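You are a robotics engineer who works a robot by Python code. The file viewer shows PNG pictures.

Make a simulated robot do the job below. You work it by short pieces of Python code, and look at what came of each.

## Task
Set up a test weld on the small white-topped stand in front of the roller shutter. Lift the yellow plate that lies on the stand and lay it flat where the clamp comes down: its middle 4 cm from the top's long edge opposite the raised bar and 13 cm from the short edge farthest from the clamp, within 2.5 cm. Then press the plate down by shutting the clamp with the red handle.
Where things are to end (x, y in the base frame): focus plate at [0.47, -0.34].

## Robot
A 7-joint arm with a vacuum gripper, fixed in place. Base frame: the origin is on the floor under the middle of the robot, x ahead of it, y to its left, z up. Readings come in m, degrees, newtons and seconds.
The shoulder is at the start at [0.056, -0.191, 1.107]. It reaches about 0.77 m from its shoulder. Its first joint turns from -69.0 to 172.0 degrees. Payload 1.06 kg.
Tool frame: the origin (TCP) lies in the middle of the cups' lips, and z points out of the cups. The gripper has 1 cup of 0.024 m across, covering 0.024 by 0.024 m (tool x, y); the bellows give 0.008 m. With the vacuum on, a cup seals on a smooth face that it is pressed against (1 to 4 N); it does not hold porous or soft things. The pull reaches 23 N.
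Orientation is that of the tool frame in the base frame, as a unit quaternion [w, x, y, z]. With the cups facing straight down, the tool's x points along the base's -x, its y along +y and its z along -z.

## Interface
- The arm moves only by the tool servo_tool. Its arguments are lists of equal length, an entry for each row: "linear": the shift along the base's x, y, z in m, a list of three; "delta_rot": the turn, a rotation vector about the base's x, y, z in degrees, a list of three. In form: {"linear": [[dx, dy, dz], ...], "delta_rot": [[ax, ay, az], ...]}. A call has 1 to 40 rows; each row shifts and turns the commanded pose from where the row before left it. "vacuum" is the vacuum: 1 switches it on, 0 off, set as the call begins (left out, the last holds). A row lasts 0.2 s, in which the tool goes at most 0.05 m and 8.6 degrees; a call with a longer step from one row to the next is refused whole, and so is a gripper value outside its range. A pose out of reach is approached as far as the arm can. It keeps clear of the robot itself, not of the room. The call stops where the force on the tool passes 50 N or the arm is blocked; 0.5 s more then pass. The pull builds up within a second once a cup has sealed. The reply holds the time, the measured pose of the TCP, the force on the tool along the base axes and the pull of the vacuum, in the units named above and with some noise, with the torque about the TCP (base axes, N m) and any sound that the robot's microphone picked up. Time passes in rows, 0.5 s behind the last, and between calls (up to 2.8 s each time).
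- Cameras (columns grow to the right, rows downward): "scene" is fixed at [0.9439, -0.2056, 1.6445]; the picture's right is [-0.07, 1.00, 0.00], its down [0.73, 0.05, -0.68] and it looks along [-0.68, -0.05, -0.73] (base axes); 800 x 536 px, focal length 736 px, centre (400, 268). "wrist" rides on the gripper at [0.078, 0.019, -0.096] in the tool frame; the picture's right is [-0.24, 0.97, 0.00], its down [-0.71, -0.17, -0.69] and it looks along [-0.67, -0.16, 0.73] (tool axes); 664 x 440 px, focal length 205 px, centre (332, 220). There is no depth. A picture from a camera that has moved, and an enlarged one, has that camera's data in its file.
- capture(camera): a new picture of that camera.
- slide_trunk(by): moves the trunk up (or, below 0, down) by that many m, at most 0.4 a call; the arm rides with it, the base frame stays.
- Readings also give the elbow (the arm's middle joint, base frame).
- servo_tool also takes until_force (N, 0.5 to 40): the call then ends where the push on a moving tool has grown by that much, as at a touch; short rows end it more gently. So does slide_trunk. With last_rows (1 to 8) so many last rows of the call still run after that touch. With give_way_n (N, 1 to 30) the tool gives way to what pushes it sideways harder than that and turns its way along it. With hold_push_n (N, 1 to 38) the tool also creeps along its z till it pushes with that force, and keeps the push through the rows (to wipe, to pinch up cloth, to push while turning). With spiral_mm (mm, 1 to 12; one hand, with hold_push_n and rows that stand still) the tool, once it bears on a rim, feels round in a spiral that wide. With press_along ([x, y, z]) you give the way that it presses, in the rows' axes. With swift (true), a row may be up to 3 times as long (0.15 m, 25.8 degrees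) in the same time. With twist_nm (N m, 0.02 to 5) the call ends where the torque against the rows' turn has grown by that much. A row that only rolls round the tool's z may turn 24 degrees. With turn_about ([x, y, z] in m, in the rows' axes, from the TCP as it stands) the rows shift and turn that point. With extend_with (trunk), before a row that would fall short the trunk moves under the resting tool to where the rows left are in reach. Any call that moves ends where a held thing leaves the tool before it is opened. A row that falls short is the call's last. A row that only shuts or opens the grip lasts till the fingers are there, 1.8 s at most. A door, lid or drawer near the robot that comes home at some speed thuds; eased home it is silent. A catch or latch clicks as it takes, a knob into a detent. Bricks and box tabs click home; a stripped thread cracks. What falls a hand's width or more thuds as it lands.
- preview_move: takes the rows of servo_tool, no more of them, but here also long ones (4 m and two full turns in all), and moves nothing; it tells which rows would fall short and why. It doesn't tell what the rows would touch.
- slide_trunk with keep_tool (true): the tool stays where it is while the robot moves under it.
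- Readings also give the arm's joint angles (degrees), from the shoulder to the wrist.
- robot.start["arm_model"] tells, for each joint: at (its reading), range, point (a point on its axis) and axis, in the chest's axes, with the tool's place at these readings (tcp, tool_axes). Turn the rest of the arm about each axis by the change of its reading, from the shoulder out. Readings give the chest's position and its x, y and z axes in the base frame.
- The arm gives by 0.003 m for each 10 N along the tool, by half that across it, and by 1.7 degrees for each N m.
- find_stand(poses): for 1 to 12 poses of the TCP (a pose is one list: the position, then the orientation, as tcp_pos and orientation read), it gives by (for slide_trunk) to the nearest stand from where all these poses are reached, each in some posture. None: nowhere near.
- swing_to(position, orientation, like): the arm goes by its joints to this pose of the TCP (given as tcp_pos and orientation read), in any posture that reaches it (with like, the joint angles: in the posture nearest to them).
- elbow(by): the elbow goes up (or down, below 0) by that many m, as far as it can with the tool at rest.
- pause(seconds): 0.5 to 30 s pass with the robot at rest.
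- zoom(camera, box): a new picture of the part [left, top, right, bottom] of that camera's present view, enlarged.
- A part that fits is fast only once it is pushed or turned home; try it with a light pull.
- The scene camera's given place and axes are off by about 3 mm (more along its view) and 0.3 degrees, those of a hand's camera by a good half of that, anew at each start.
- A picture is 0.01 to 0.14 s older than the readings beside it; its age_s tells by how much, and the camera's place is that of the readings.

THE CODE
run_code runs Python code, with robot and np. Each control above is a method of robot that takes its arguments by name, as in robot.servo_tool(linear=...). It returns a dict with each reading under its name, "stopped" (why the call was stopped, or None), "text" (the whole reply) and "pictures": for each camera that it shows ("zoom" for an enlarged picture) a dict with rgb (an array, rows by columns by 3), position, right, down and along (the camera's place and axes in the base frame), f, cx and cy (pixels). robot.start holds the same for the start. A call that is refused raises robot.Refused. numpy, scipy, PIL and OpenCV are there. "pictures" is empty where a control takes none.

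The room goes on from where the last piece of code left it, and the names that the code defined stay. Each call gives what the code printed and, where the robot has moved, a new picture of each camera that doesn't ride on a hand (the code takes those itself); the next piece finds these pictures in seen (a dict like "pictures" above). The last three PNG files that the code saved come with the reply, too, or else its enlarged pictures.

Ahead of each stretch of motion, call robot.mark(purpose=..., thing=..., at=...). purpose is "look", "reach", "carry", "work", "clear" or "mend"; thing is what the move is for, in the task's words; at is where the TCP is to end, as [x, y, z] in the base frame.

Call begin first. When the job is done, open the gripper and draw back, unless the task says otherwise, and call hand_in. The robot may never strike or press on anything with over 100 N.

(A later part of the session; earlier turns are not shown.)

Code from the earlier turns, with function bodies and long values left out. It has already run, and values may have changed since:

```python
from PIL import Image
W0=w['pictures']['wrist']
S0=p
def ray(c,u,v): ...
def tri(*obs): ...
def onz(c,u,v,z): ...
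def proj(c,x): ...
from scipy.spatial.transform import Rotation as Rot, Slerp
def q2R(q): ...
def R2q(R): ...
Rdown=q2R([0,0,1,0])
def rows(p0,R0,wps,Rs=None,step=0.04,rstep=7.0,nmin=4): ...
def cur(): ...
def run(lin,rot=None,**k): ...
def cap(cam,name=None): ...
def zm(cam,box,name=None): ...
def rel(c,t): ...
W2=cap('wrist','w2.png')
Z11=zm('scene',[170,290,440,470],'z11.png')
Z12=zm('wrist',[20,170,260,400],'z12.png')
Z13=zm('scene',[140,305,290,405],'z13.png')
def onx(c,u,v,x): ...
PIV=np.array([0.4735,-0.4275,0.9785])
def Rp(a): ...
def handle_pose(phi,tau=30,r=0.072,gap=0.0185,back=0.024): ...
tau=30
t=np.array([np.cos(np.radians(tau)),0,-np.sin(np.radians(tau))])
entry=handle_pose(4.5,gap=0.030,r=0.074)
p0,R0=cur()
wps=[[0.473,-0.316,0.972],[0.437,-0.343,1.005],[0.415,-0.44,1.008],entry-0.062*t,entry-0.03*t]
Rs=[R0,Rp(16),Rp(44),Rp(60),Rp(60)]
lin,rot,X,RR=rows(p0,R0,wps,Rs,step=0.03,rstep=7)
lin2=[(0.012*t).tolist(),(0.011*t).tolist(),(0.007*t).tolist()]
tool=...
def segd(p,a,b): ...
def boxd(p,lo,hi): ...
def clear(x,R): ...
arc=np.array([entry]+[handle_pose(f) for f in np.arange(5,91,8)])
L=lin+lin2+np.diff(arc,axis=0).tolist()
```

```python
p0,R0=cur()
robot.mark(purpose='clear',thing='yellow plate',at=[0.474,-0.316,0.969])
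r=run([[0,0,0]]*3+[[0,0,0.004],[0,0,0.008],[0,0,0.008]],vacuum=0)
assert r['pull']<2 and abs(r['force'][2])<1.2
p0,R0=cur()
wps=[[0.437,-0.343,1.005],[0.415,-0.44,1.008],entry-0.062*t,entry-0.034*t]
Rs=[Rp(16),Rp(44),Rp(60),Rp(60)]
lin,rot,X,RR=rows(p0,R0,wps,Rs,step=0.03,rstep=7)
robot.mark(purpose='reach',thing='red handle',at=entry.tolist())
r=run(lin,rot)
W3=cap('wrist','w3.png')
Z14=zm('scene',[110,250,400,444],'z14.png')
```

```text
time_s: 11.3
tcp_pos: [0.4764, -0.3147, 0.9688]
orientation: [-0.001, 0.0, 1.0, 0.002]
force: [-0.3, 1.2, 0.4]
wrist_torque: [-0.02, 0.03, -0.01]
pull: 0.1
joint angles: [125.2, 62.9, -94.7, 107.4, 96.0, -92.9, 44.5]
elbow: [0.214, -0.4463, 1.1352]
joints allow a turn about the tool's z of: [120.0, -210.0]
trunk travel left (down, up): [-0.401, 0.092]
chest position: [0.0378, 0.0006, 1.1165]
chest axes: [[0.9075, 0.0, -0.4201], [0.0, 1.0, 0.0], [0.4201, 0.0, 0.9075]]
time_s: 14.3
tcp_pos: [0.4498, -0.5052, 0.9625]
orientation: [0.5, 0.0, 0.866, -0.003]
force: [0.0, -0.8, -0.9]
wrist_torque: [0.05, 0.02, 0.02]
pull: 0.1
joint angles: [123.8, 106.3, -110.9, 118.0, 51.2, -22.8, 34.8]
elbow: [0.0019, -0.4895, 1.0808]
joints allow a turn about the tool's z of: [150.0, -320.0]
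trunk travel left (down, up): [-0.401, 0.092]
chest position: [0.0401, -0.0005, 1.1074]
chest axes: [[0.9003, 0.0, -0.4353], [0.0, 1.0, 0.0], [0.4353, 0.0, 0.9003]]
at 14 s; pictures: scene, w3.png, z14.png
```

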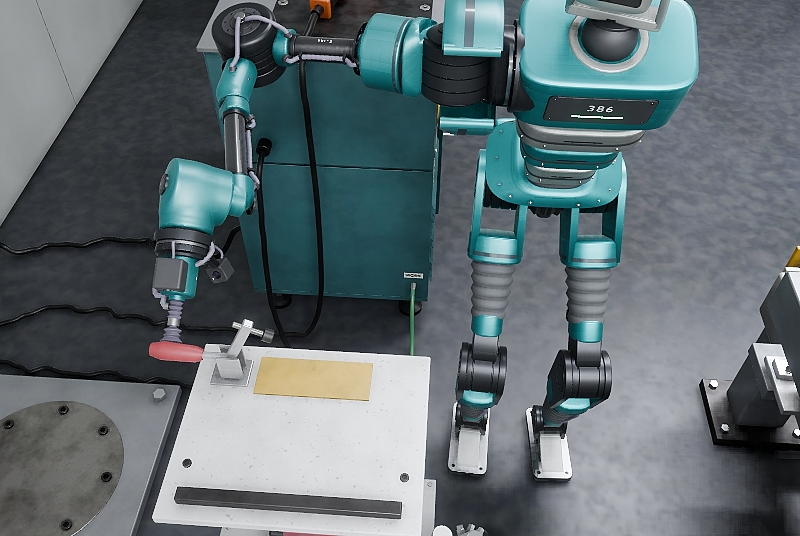

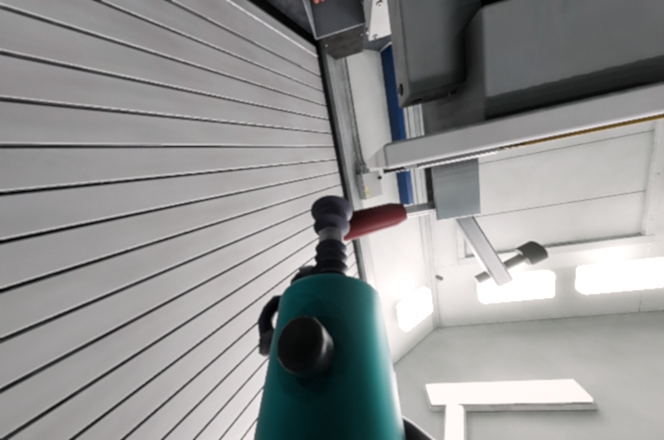

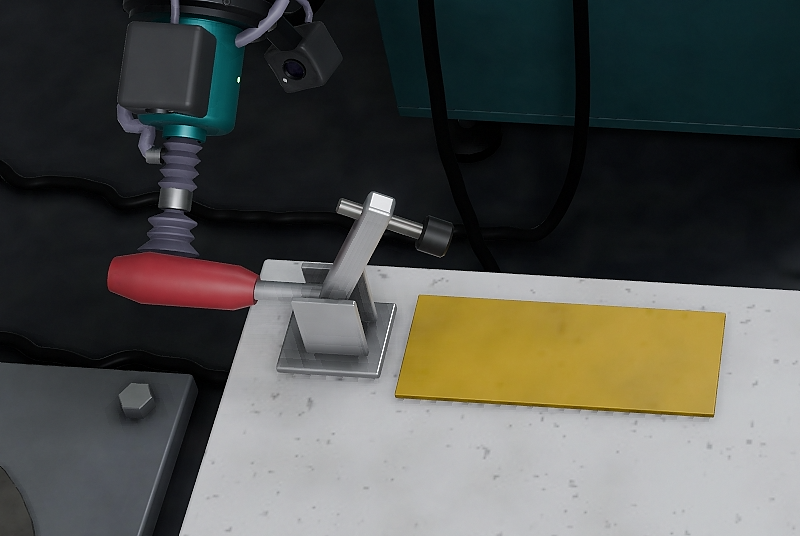

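```python
Z15=zm('wrist',[300,140,570,319],'z15.png')
im=Z15['rgb'].copy()
import cv2
im=np.ascontiguousarray(im)
for x in (PIV,[0.4735,-0.4589,0.980],[0.4735,-0.5185,0.9855],[0.4735,-0.398,1.041],[0.4737,-0.3754,1.0204]):
    u,v=proj(Z15,x);cv2.circle(im,(int(u),int(v)),3,(0,255,0),-1)
Image.fromarray(im).save('z15.png')
X=np.array([onz(Z14,*uv,0.949) for uv in ((419,296),(726,313),(714,412),(396,395))]);print(X,X.mean(0))
```

```text
[[ 0.4498 -0.4017  0.949 ]
 [ 0.4492 -0.2721  0.949 ]
 [ 0.4978 -0.2722  0.949 ]
 [ 0.499  -0.4012  0.949 ]] [ 0.474  -0.3368  0.949 ]
at 14 s; pictures: z15.png
```

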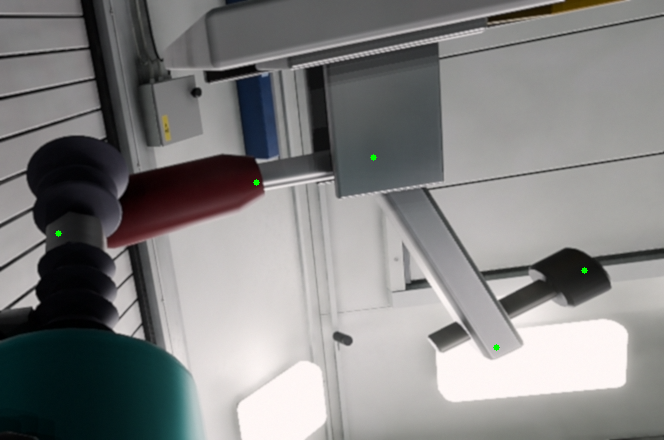

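```python
p0,R0=cur()
robot.mark(purpose='reach',thing='red handle',at=entry.tolist())
lin,rot,X,RR=rows(p0,R0,[p0+(entry-p0)*0.5+[0,0,-0.001],entry],[Rp(60)]*2,step=0.015,nmin=4)
r=run(lin,rot)
p0,R0=cur()
arc=np.array([p0]+[handle_pose(f,back=0.023) for f in (3,9,15,21,27,33,39,45,50)])
robot.mark(purpose='work',thing='red handle',at=handle_pose(70,back=0.023).tolist())
r=run(np.diff(arc,axis=0).tolist(),until_force=15)
W4=cap('wrist','w4.png')
Z16=zm('scene',[130,250,330,400],'z16.png')
```

```text
time_s: 15.9
tcp_pos: [0.4788, -0.5022, 0.9474]
orientation: [0.501, 0.001, 0.865, 0.001]
force: [-0.7, 0.1, 0.4]
wrist_torque: [0.0, 0.0, 0.03]
pull: 0.1
joint angles: [125.4, 100.0, -116.8, 111.8, 43.9, -19.0, 43.3]
elbow: [0.0358, -0.4938, 1.0802]
joints allow a turn about the tool's z of: [140.0, -320.0]
trunk travel left (down, up): [-0.393, 0.1]
chest position: [0.0402, -0.0005, 1.1074]
chest axes: [[0.9003, 0.0, -0.4353], [0.0, 1.0, 0.0], [0.4353, 0.0, 0.9003]]
time_s: 19.1
tcp_pos: [0.4872, -0.4872, 1.0111]
orientation: [0.501, 0.001, 0.865, 0.002]
force: [-1.1, 0.2, -2.2]
wrist_torque: [0.05, 0.01, -0.02]
pull: 0.0
joint angles: [125.4, 99.6, -103.5, 116.7, 57.2, -31.5, 34.8]
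elbow: [0.0353, -0.4945, 1.0901]
joints allow a turn about the tool's z of: [140.0, -210.0]
trunk travel left (down, up): [-0.393, 0.1]
chest position: [0.0401, -0.0006, 1.1074]
chest axes: [[0.9003, 0.0, -0.4352], [0.0, 1.0, 0.0001], [0.4352, -0.0001, 0.9003]]
at 19 s; pictures: scene, w4.png, z16.png
```

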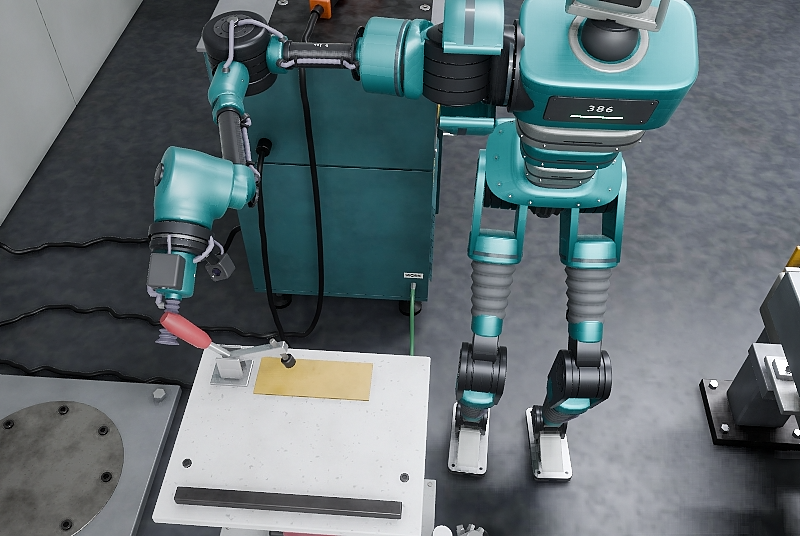

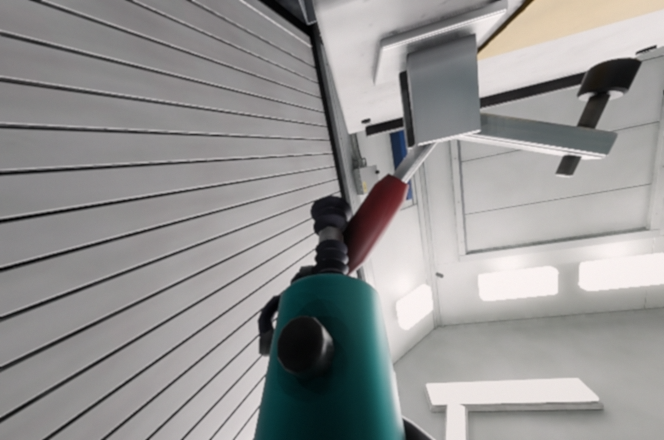

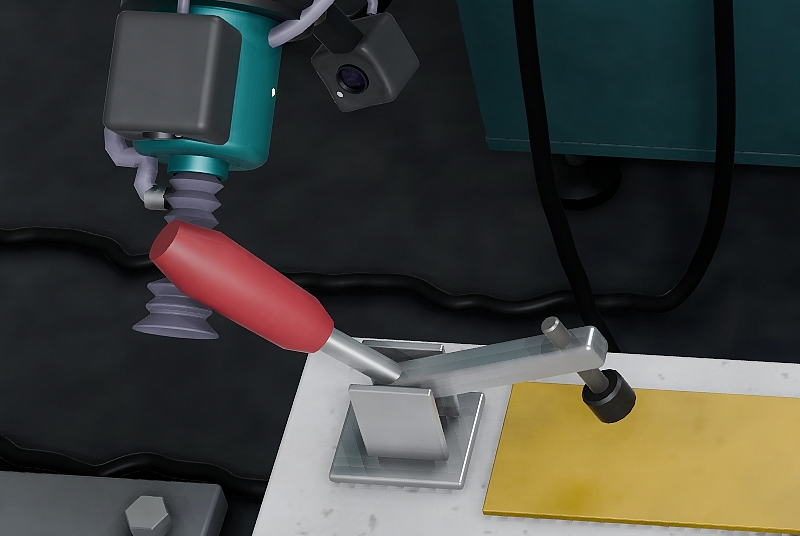

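```python
print(onx(Z16,166,242,0.4742),onx(Z16,325,338,0.4742),onx(Z16,598,348,0.4742))
p0,R0=cur()
arc=np.array([p0]+[handle_pose(f,back=0.023) for f in (54,58,62,65,68,70,72,74,76)])
robot.mark(purpose='work',thing='red handle',at=handle_pose(72,back=0.023).tolist())
r=run(np.diff(arc,axis=0).tolist(),until_force=15)
W5=cap('wrist','w5.png')
Z17=zm('scene',[130,250,330,400],'z17.png')
```

```text
[ 0.4742 -0.487   1.0438] [ 0.4742 -0.4479  1.0009] [ 0.4742 -0.3635  1.0039]
time_s: 21.4
tcp_pos: [0.4869, -0.4666, 1.0305]
orientation: [0.499, 0.004, 0.866, 0.001]
force: [-3.1, -9.6, -5.5]
wrist_torque: [0.06, -0.12, 0.11]
pull: 0.0
joint angles: [125.9, 98.7, -100.8, 120.1, 55.9, -36.4, 38.6]
elbow: [0.0401, -0.4949, 1.0924]
joints allow a turn about the tool's z of: [130.0, -210.0]
trunk travel left (down, up): [-0.393, 0.1]
chest position: [0.0408, -0.0009, 1.1082]
chest axes: [[0.9003, 0.0005, -0.4353], [0.0, 1.0, 0.0013], [0.4353, -0.0011, 0.9003]]
heard: click
at 21 s; pictures: scene, w5.png, z17.png
```

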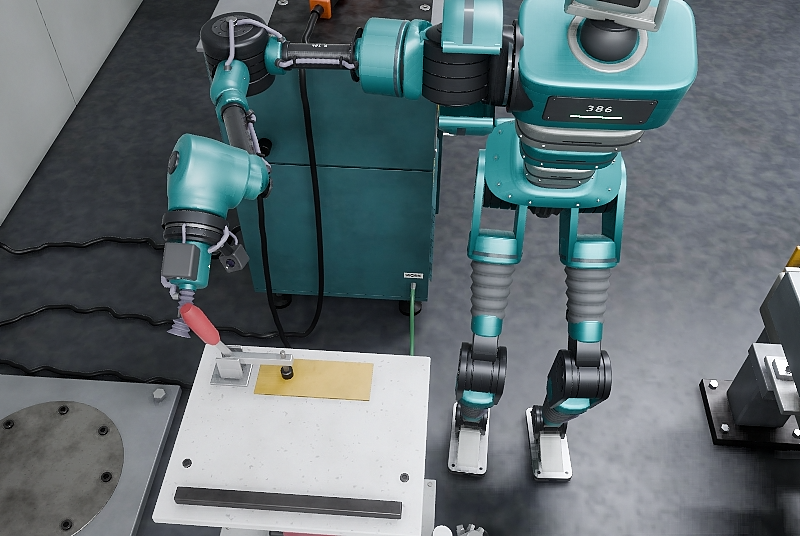

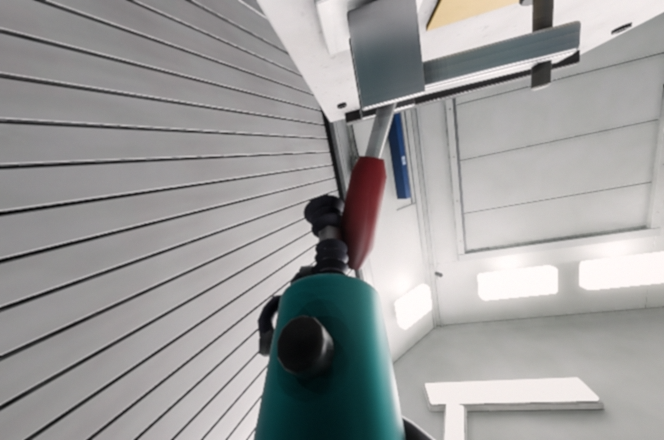

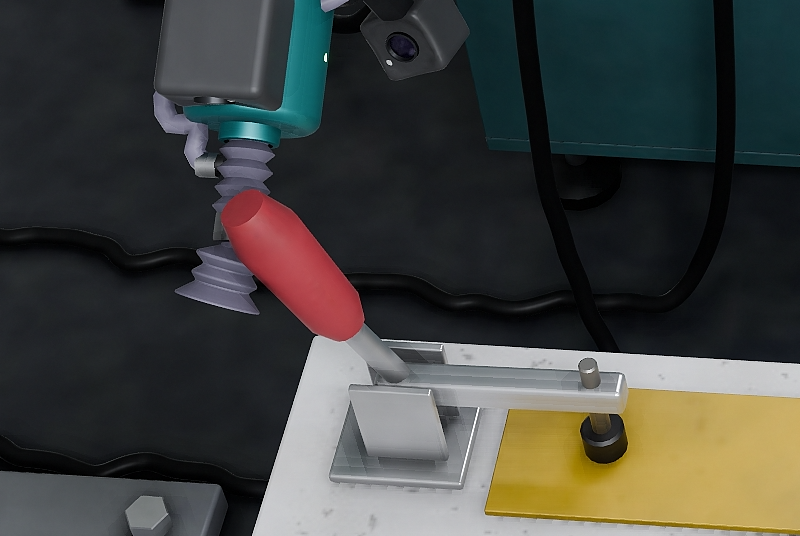

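```python
a=onx(Z17,243,209,0.4742);b=onx(Z17,352,333,0.4742);print(a,b,np.degrees(np.arctan2(a[2]-b[2],b[1]-a[1])), onx(Z17,624,392,0.4742))
p0,R0=cur()
w1=p0+[0,-0.018,-0.003]; w2=w1+[-0.03,-0.014,0.02]; w3=w2+[-0.05,-0.005,0.05]
lin,rot,X,RR=rows(p0,R0,[w1,w2,w3],[R0]*3,step=0.022)
print(X);print(robot.preview_move(linear=lin,delta_rot=rot)['text'])
robot.mark(purpose='clear',thing='red handle',at=w3.tolist())
r=run(lin,rot)
Z18=zm('scene',[170,280,450,468],'z18.png')
Z19=zm('scene',[130,250,330,400],'z19.png')
W6=cap('wrist','w6.png')
```

```text
[ 0.4742 -0.4603  1.0612] [ 0.4742 -0.4389  1.0043] 69.40068235445085 [ 0.4742 -0.3579  0.982 ]
[[ 0.4869 -0.4666  1.0305]
 [ 0.4869 -0.4729  1.0288]
 [ 0.4869 -0.484   1.0275]
 [ 0.4777 -0.4928  1.0333]
 [ 0.4589 -0.4982  1.0459]
 [ 0.4448 -0.5005  1.0577]
 [ 0.4311 -0.5022  1.0705]
 [ 0.4184 -0.5033  1.0838]
 [ 0.4105 -0.5036  1.0931]
 [ 0.4069 -0.5036  1.0975]]
every row is in reach
time_s: 23.6
tcp_pos: [0.4094, -0.4988, 1.1012]
orientation: [0.501, 0.002, 0.866, 0.0]
force: [-0.6, 0.2, 0.0]
wrist_torque: [0.0, -0.04, 0.0]
pull: 0.0
joint angles: [131.9, 110.2, -83.3, 124.6, 81.0, -52.5, 18.6]
elbow: [-0.0141, -0.4842, 1.0748]
joints allow a turn about the tool's z of: [150.0, -190.0]
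trunk travel left (down, up): [-0.393, 0.1]
chest position: [0.0425, -0.0004, 1.1007]
chest axes: [[0.8954, 0.0, -0.4454], [0.0, 1.0, 0.0], [0.4454, 0.0, 0.8954]]
at 24 s; pictures: scene, z18.png, z19.png, w6.png
```

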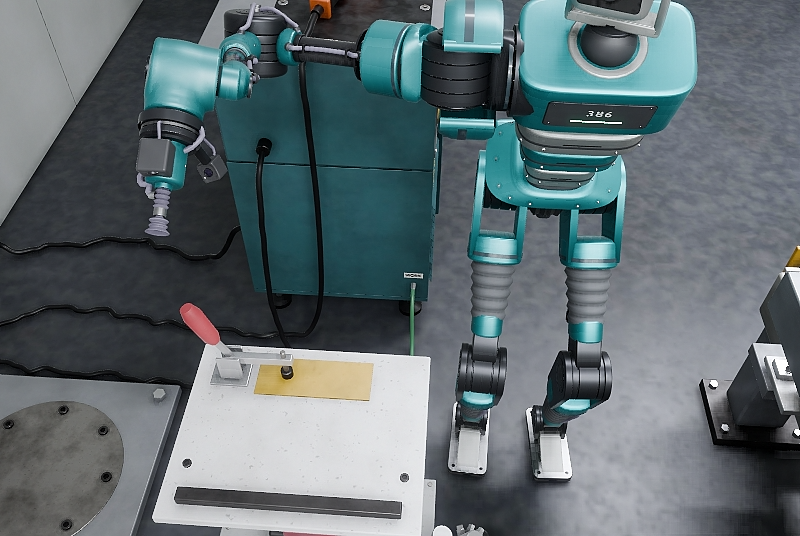

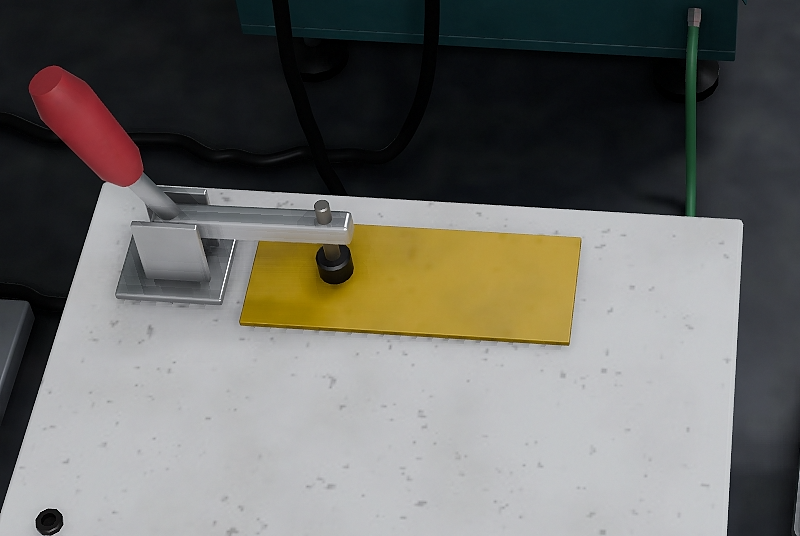

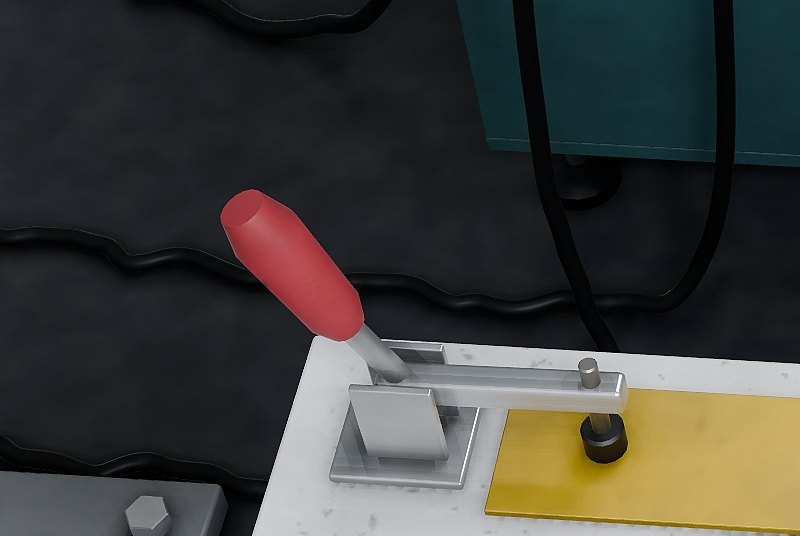

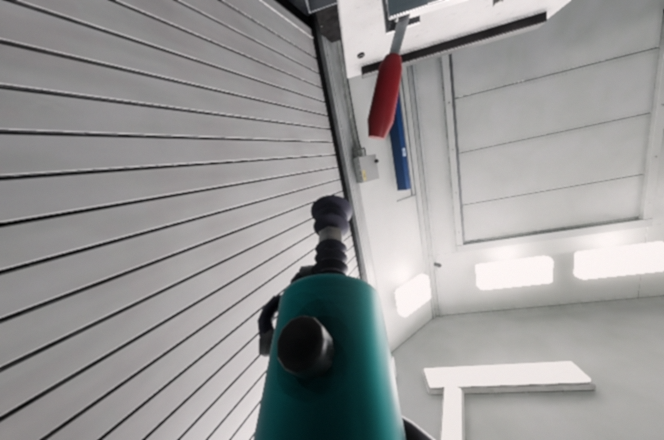

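```python
A=onz(Z18,581,238,0.949);B=onz(Z18,569,342,0.949);C=onz(Z18,240,322,0.949)
mid=(A+C)/2;corner=onz(Z18,742,221,0.946)
print(A,B,C,'mid',mid,'corner',corner,'from edges',mid[0]-corner[0],corner[1]-mid[1])
# front lower rim of the pad (radius about 8 mm) laid on the plate's face
print('pad rim',onz(Z19,606,463,0.949),'pad width',48/Z19['f']*((np.array([0.474,-0.367,0.952])-Z19['position'])@Z19['along']))
print('spindle top',onx(Z19,588,366,0.474))
```

```text
[ 0.4494 -0.2717  0.949 ] [ 0.4988 -0.2716  0.949 ] [ 0.4989 -0.4009  0.949 ] mid [ 0.4741 -0.3363  0.949 ] corner [ 0.4342 -0.2072  0.946 ] from edges 0.03998349133719503 0.12908632638983097
pad rim [ 0.4785 -0.3665  0.949 ] pad width 0.015215276834783934
spindle top [ 0.474  -0.3677  0.9942]
at 24 s; pictures: none, as the robot has not moved
```

```python
Z20=zm('scene',[220,325,353,414])
im=Image.fromarray(Z20['rgb']).crop((250,100,550,380)).resize((900,840),Image.LANCZOS);im.save('z20.png')
print({k:v for k,v in Z20.items() if k!='rgb'})
# clamp's centre plane from the scene camera alone
for uv in ((330,479),(462,486),(483,394)): print(onz(Z19,*uv,0.950))
Z21=zm('wrist',[330,0,520,126],'z21.png')
```

```text
{'position': array([ 0.9439, -0.2056,  1.6445]), 'right': array([-0.0715,  0.9974,  0.    ]), 'down': array([ 0.7296,  0.0523, -0.6819]), 'along': array([-0.6801, -0.0488, -0.7315]), 'f': 4429.0, 'cx': 1082.7, 'cy': -342.5, 'age_s': 0.041}
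[ 0.4914 -0.4518  0.95  ]
[ 0.491  -0.4098  0.95  ]
[ 0.4556 -0.4105  0.95  ]
at 24 s; pictures: z20.png, z21.png
```

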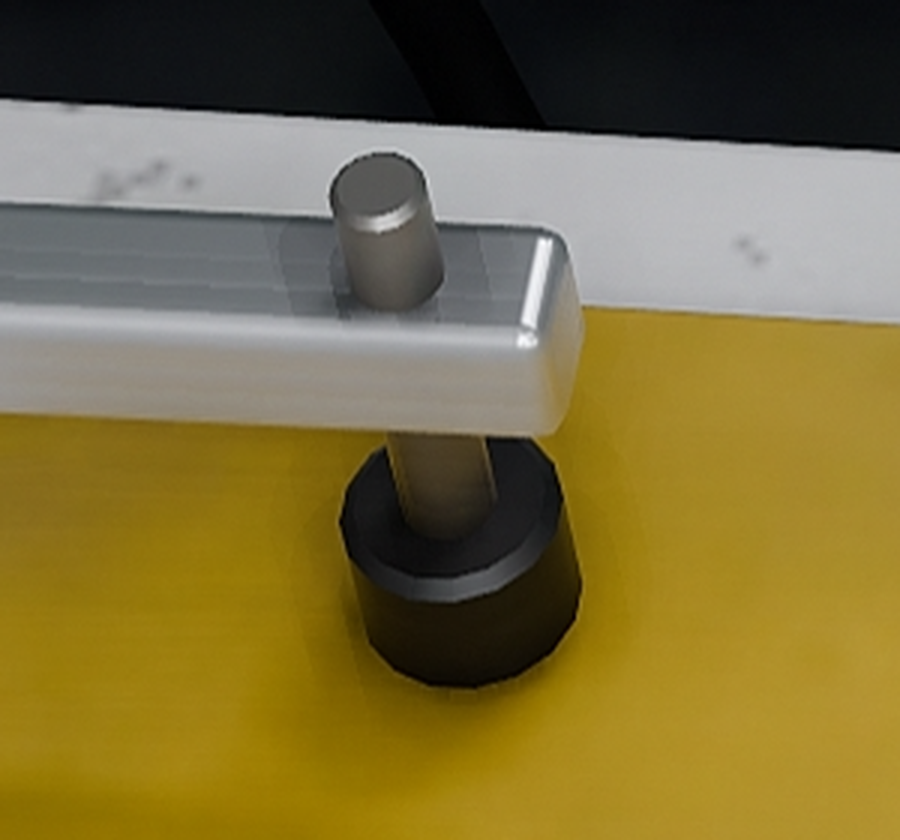

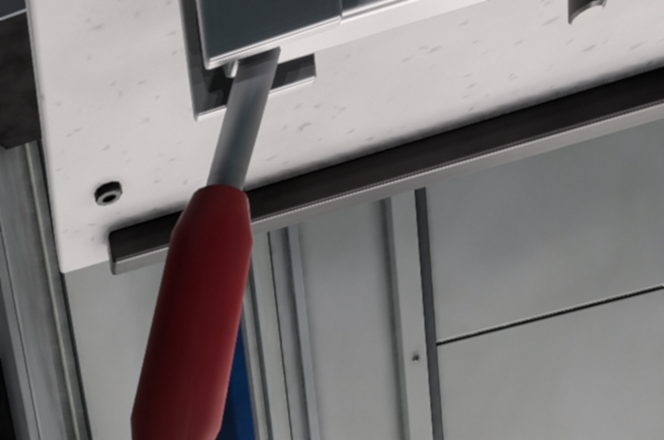

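Request:
hand_in()

```text
Handed in.
```

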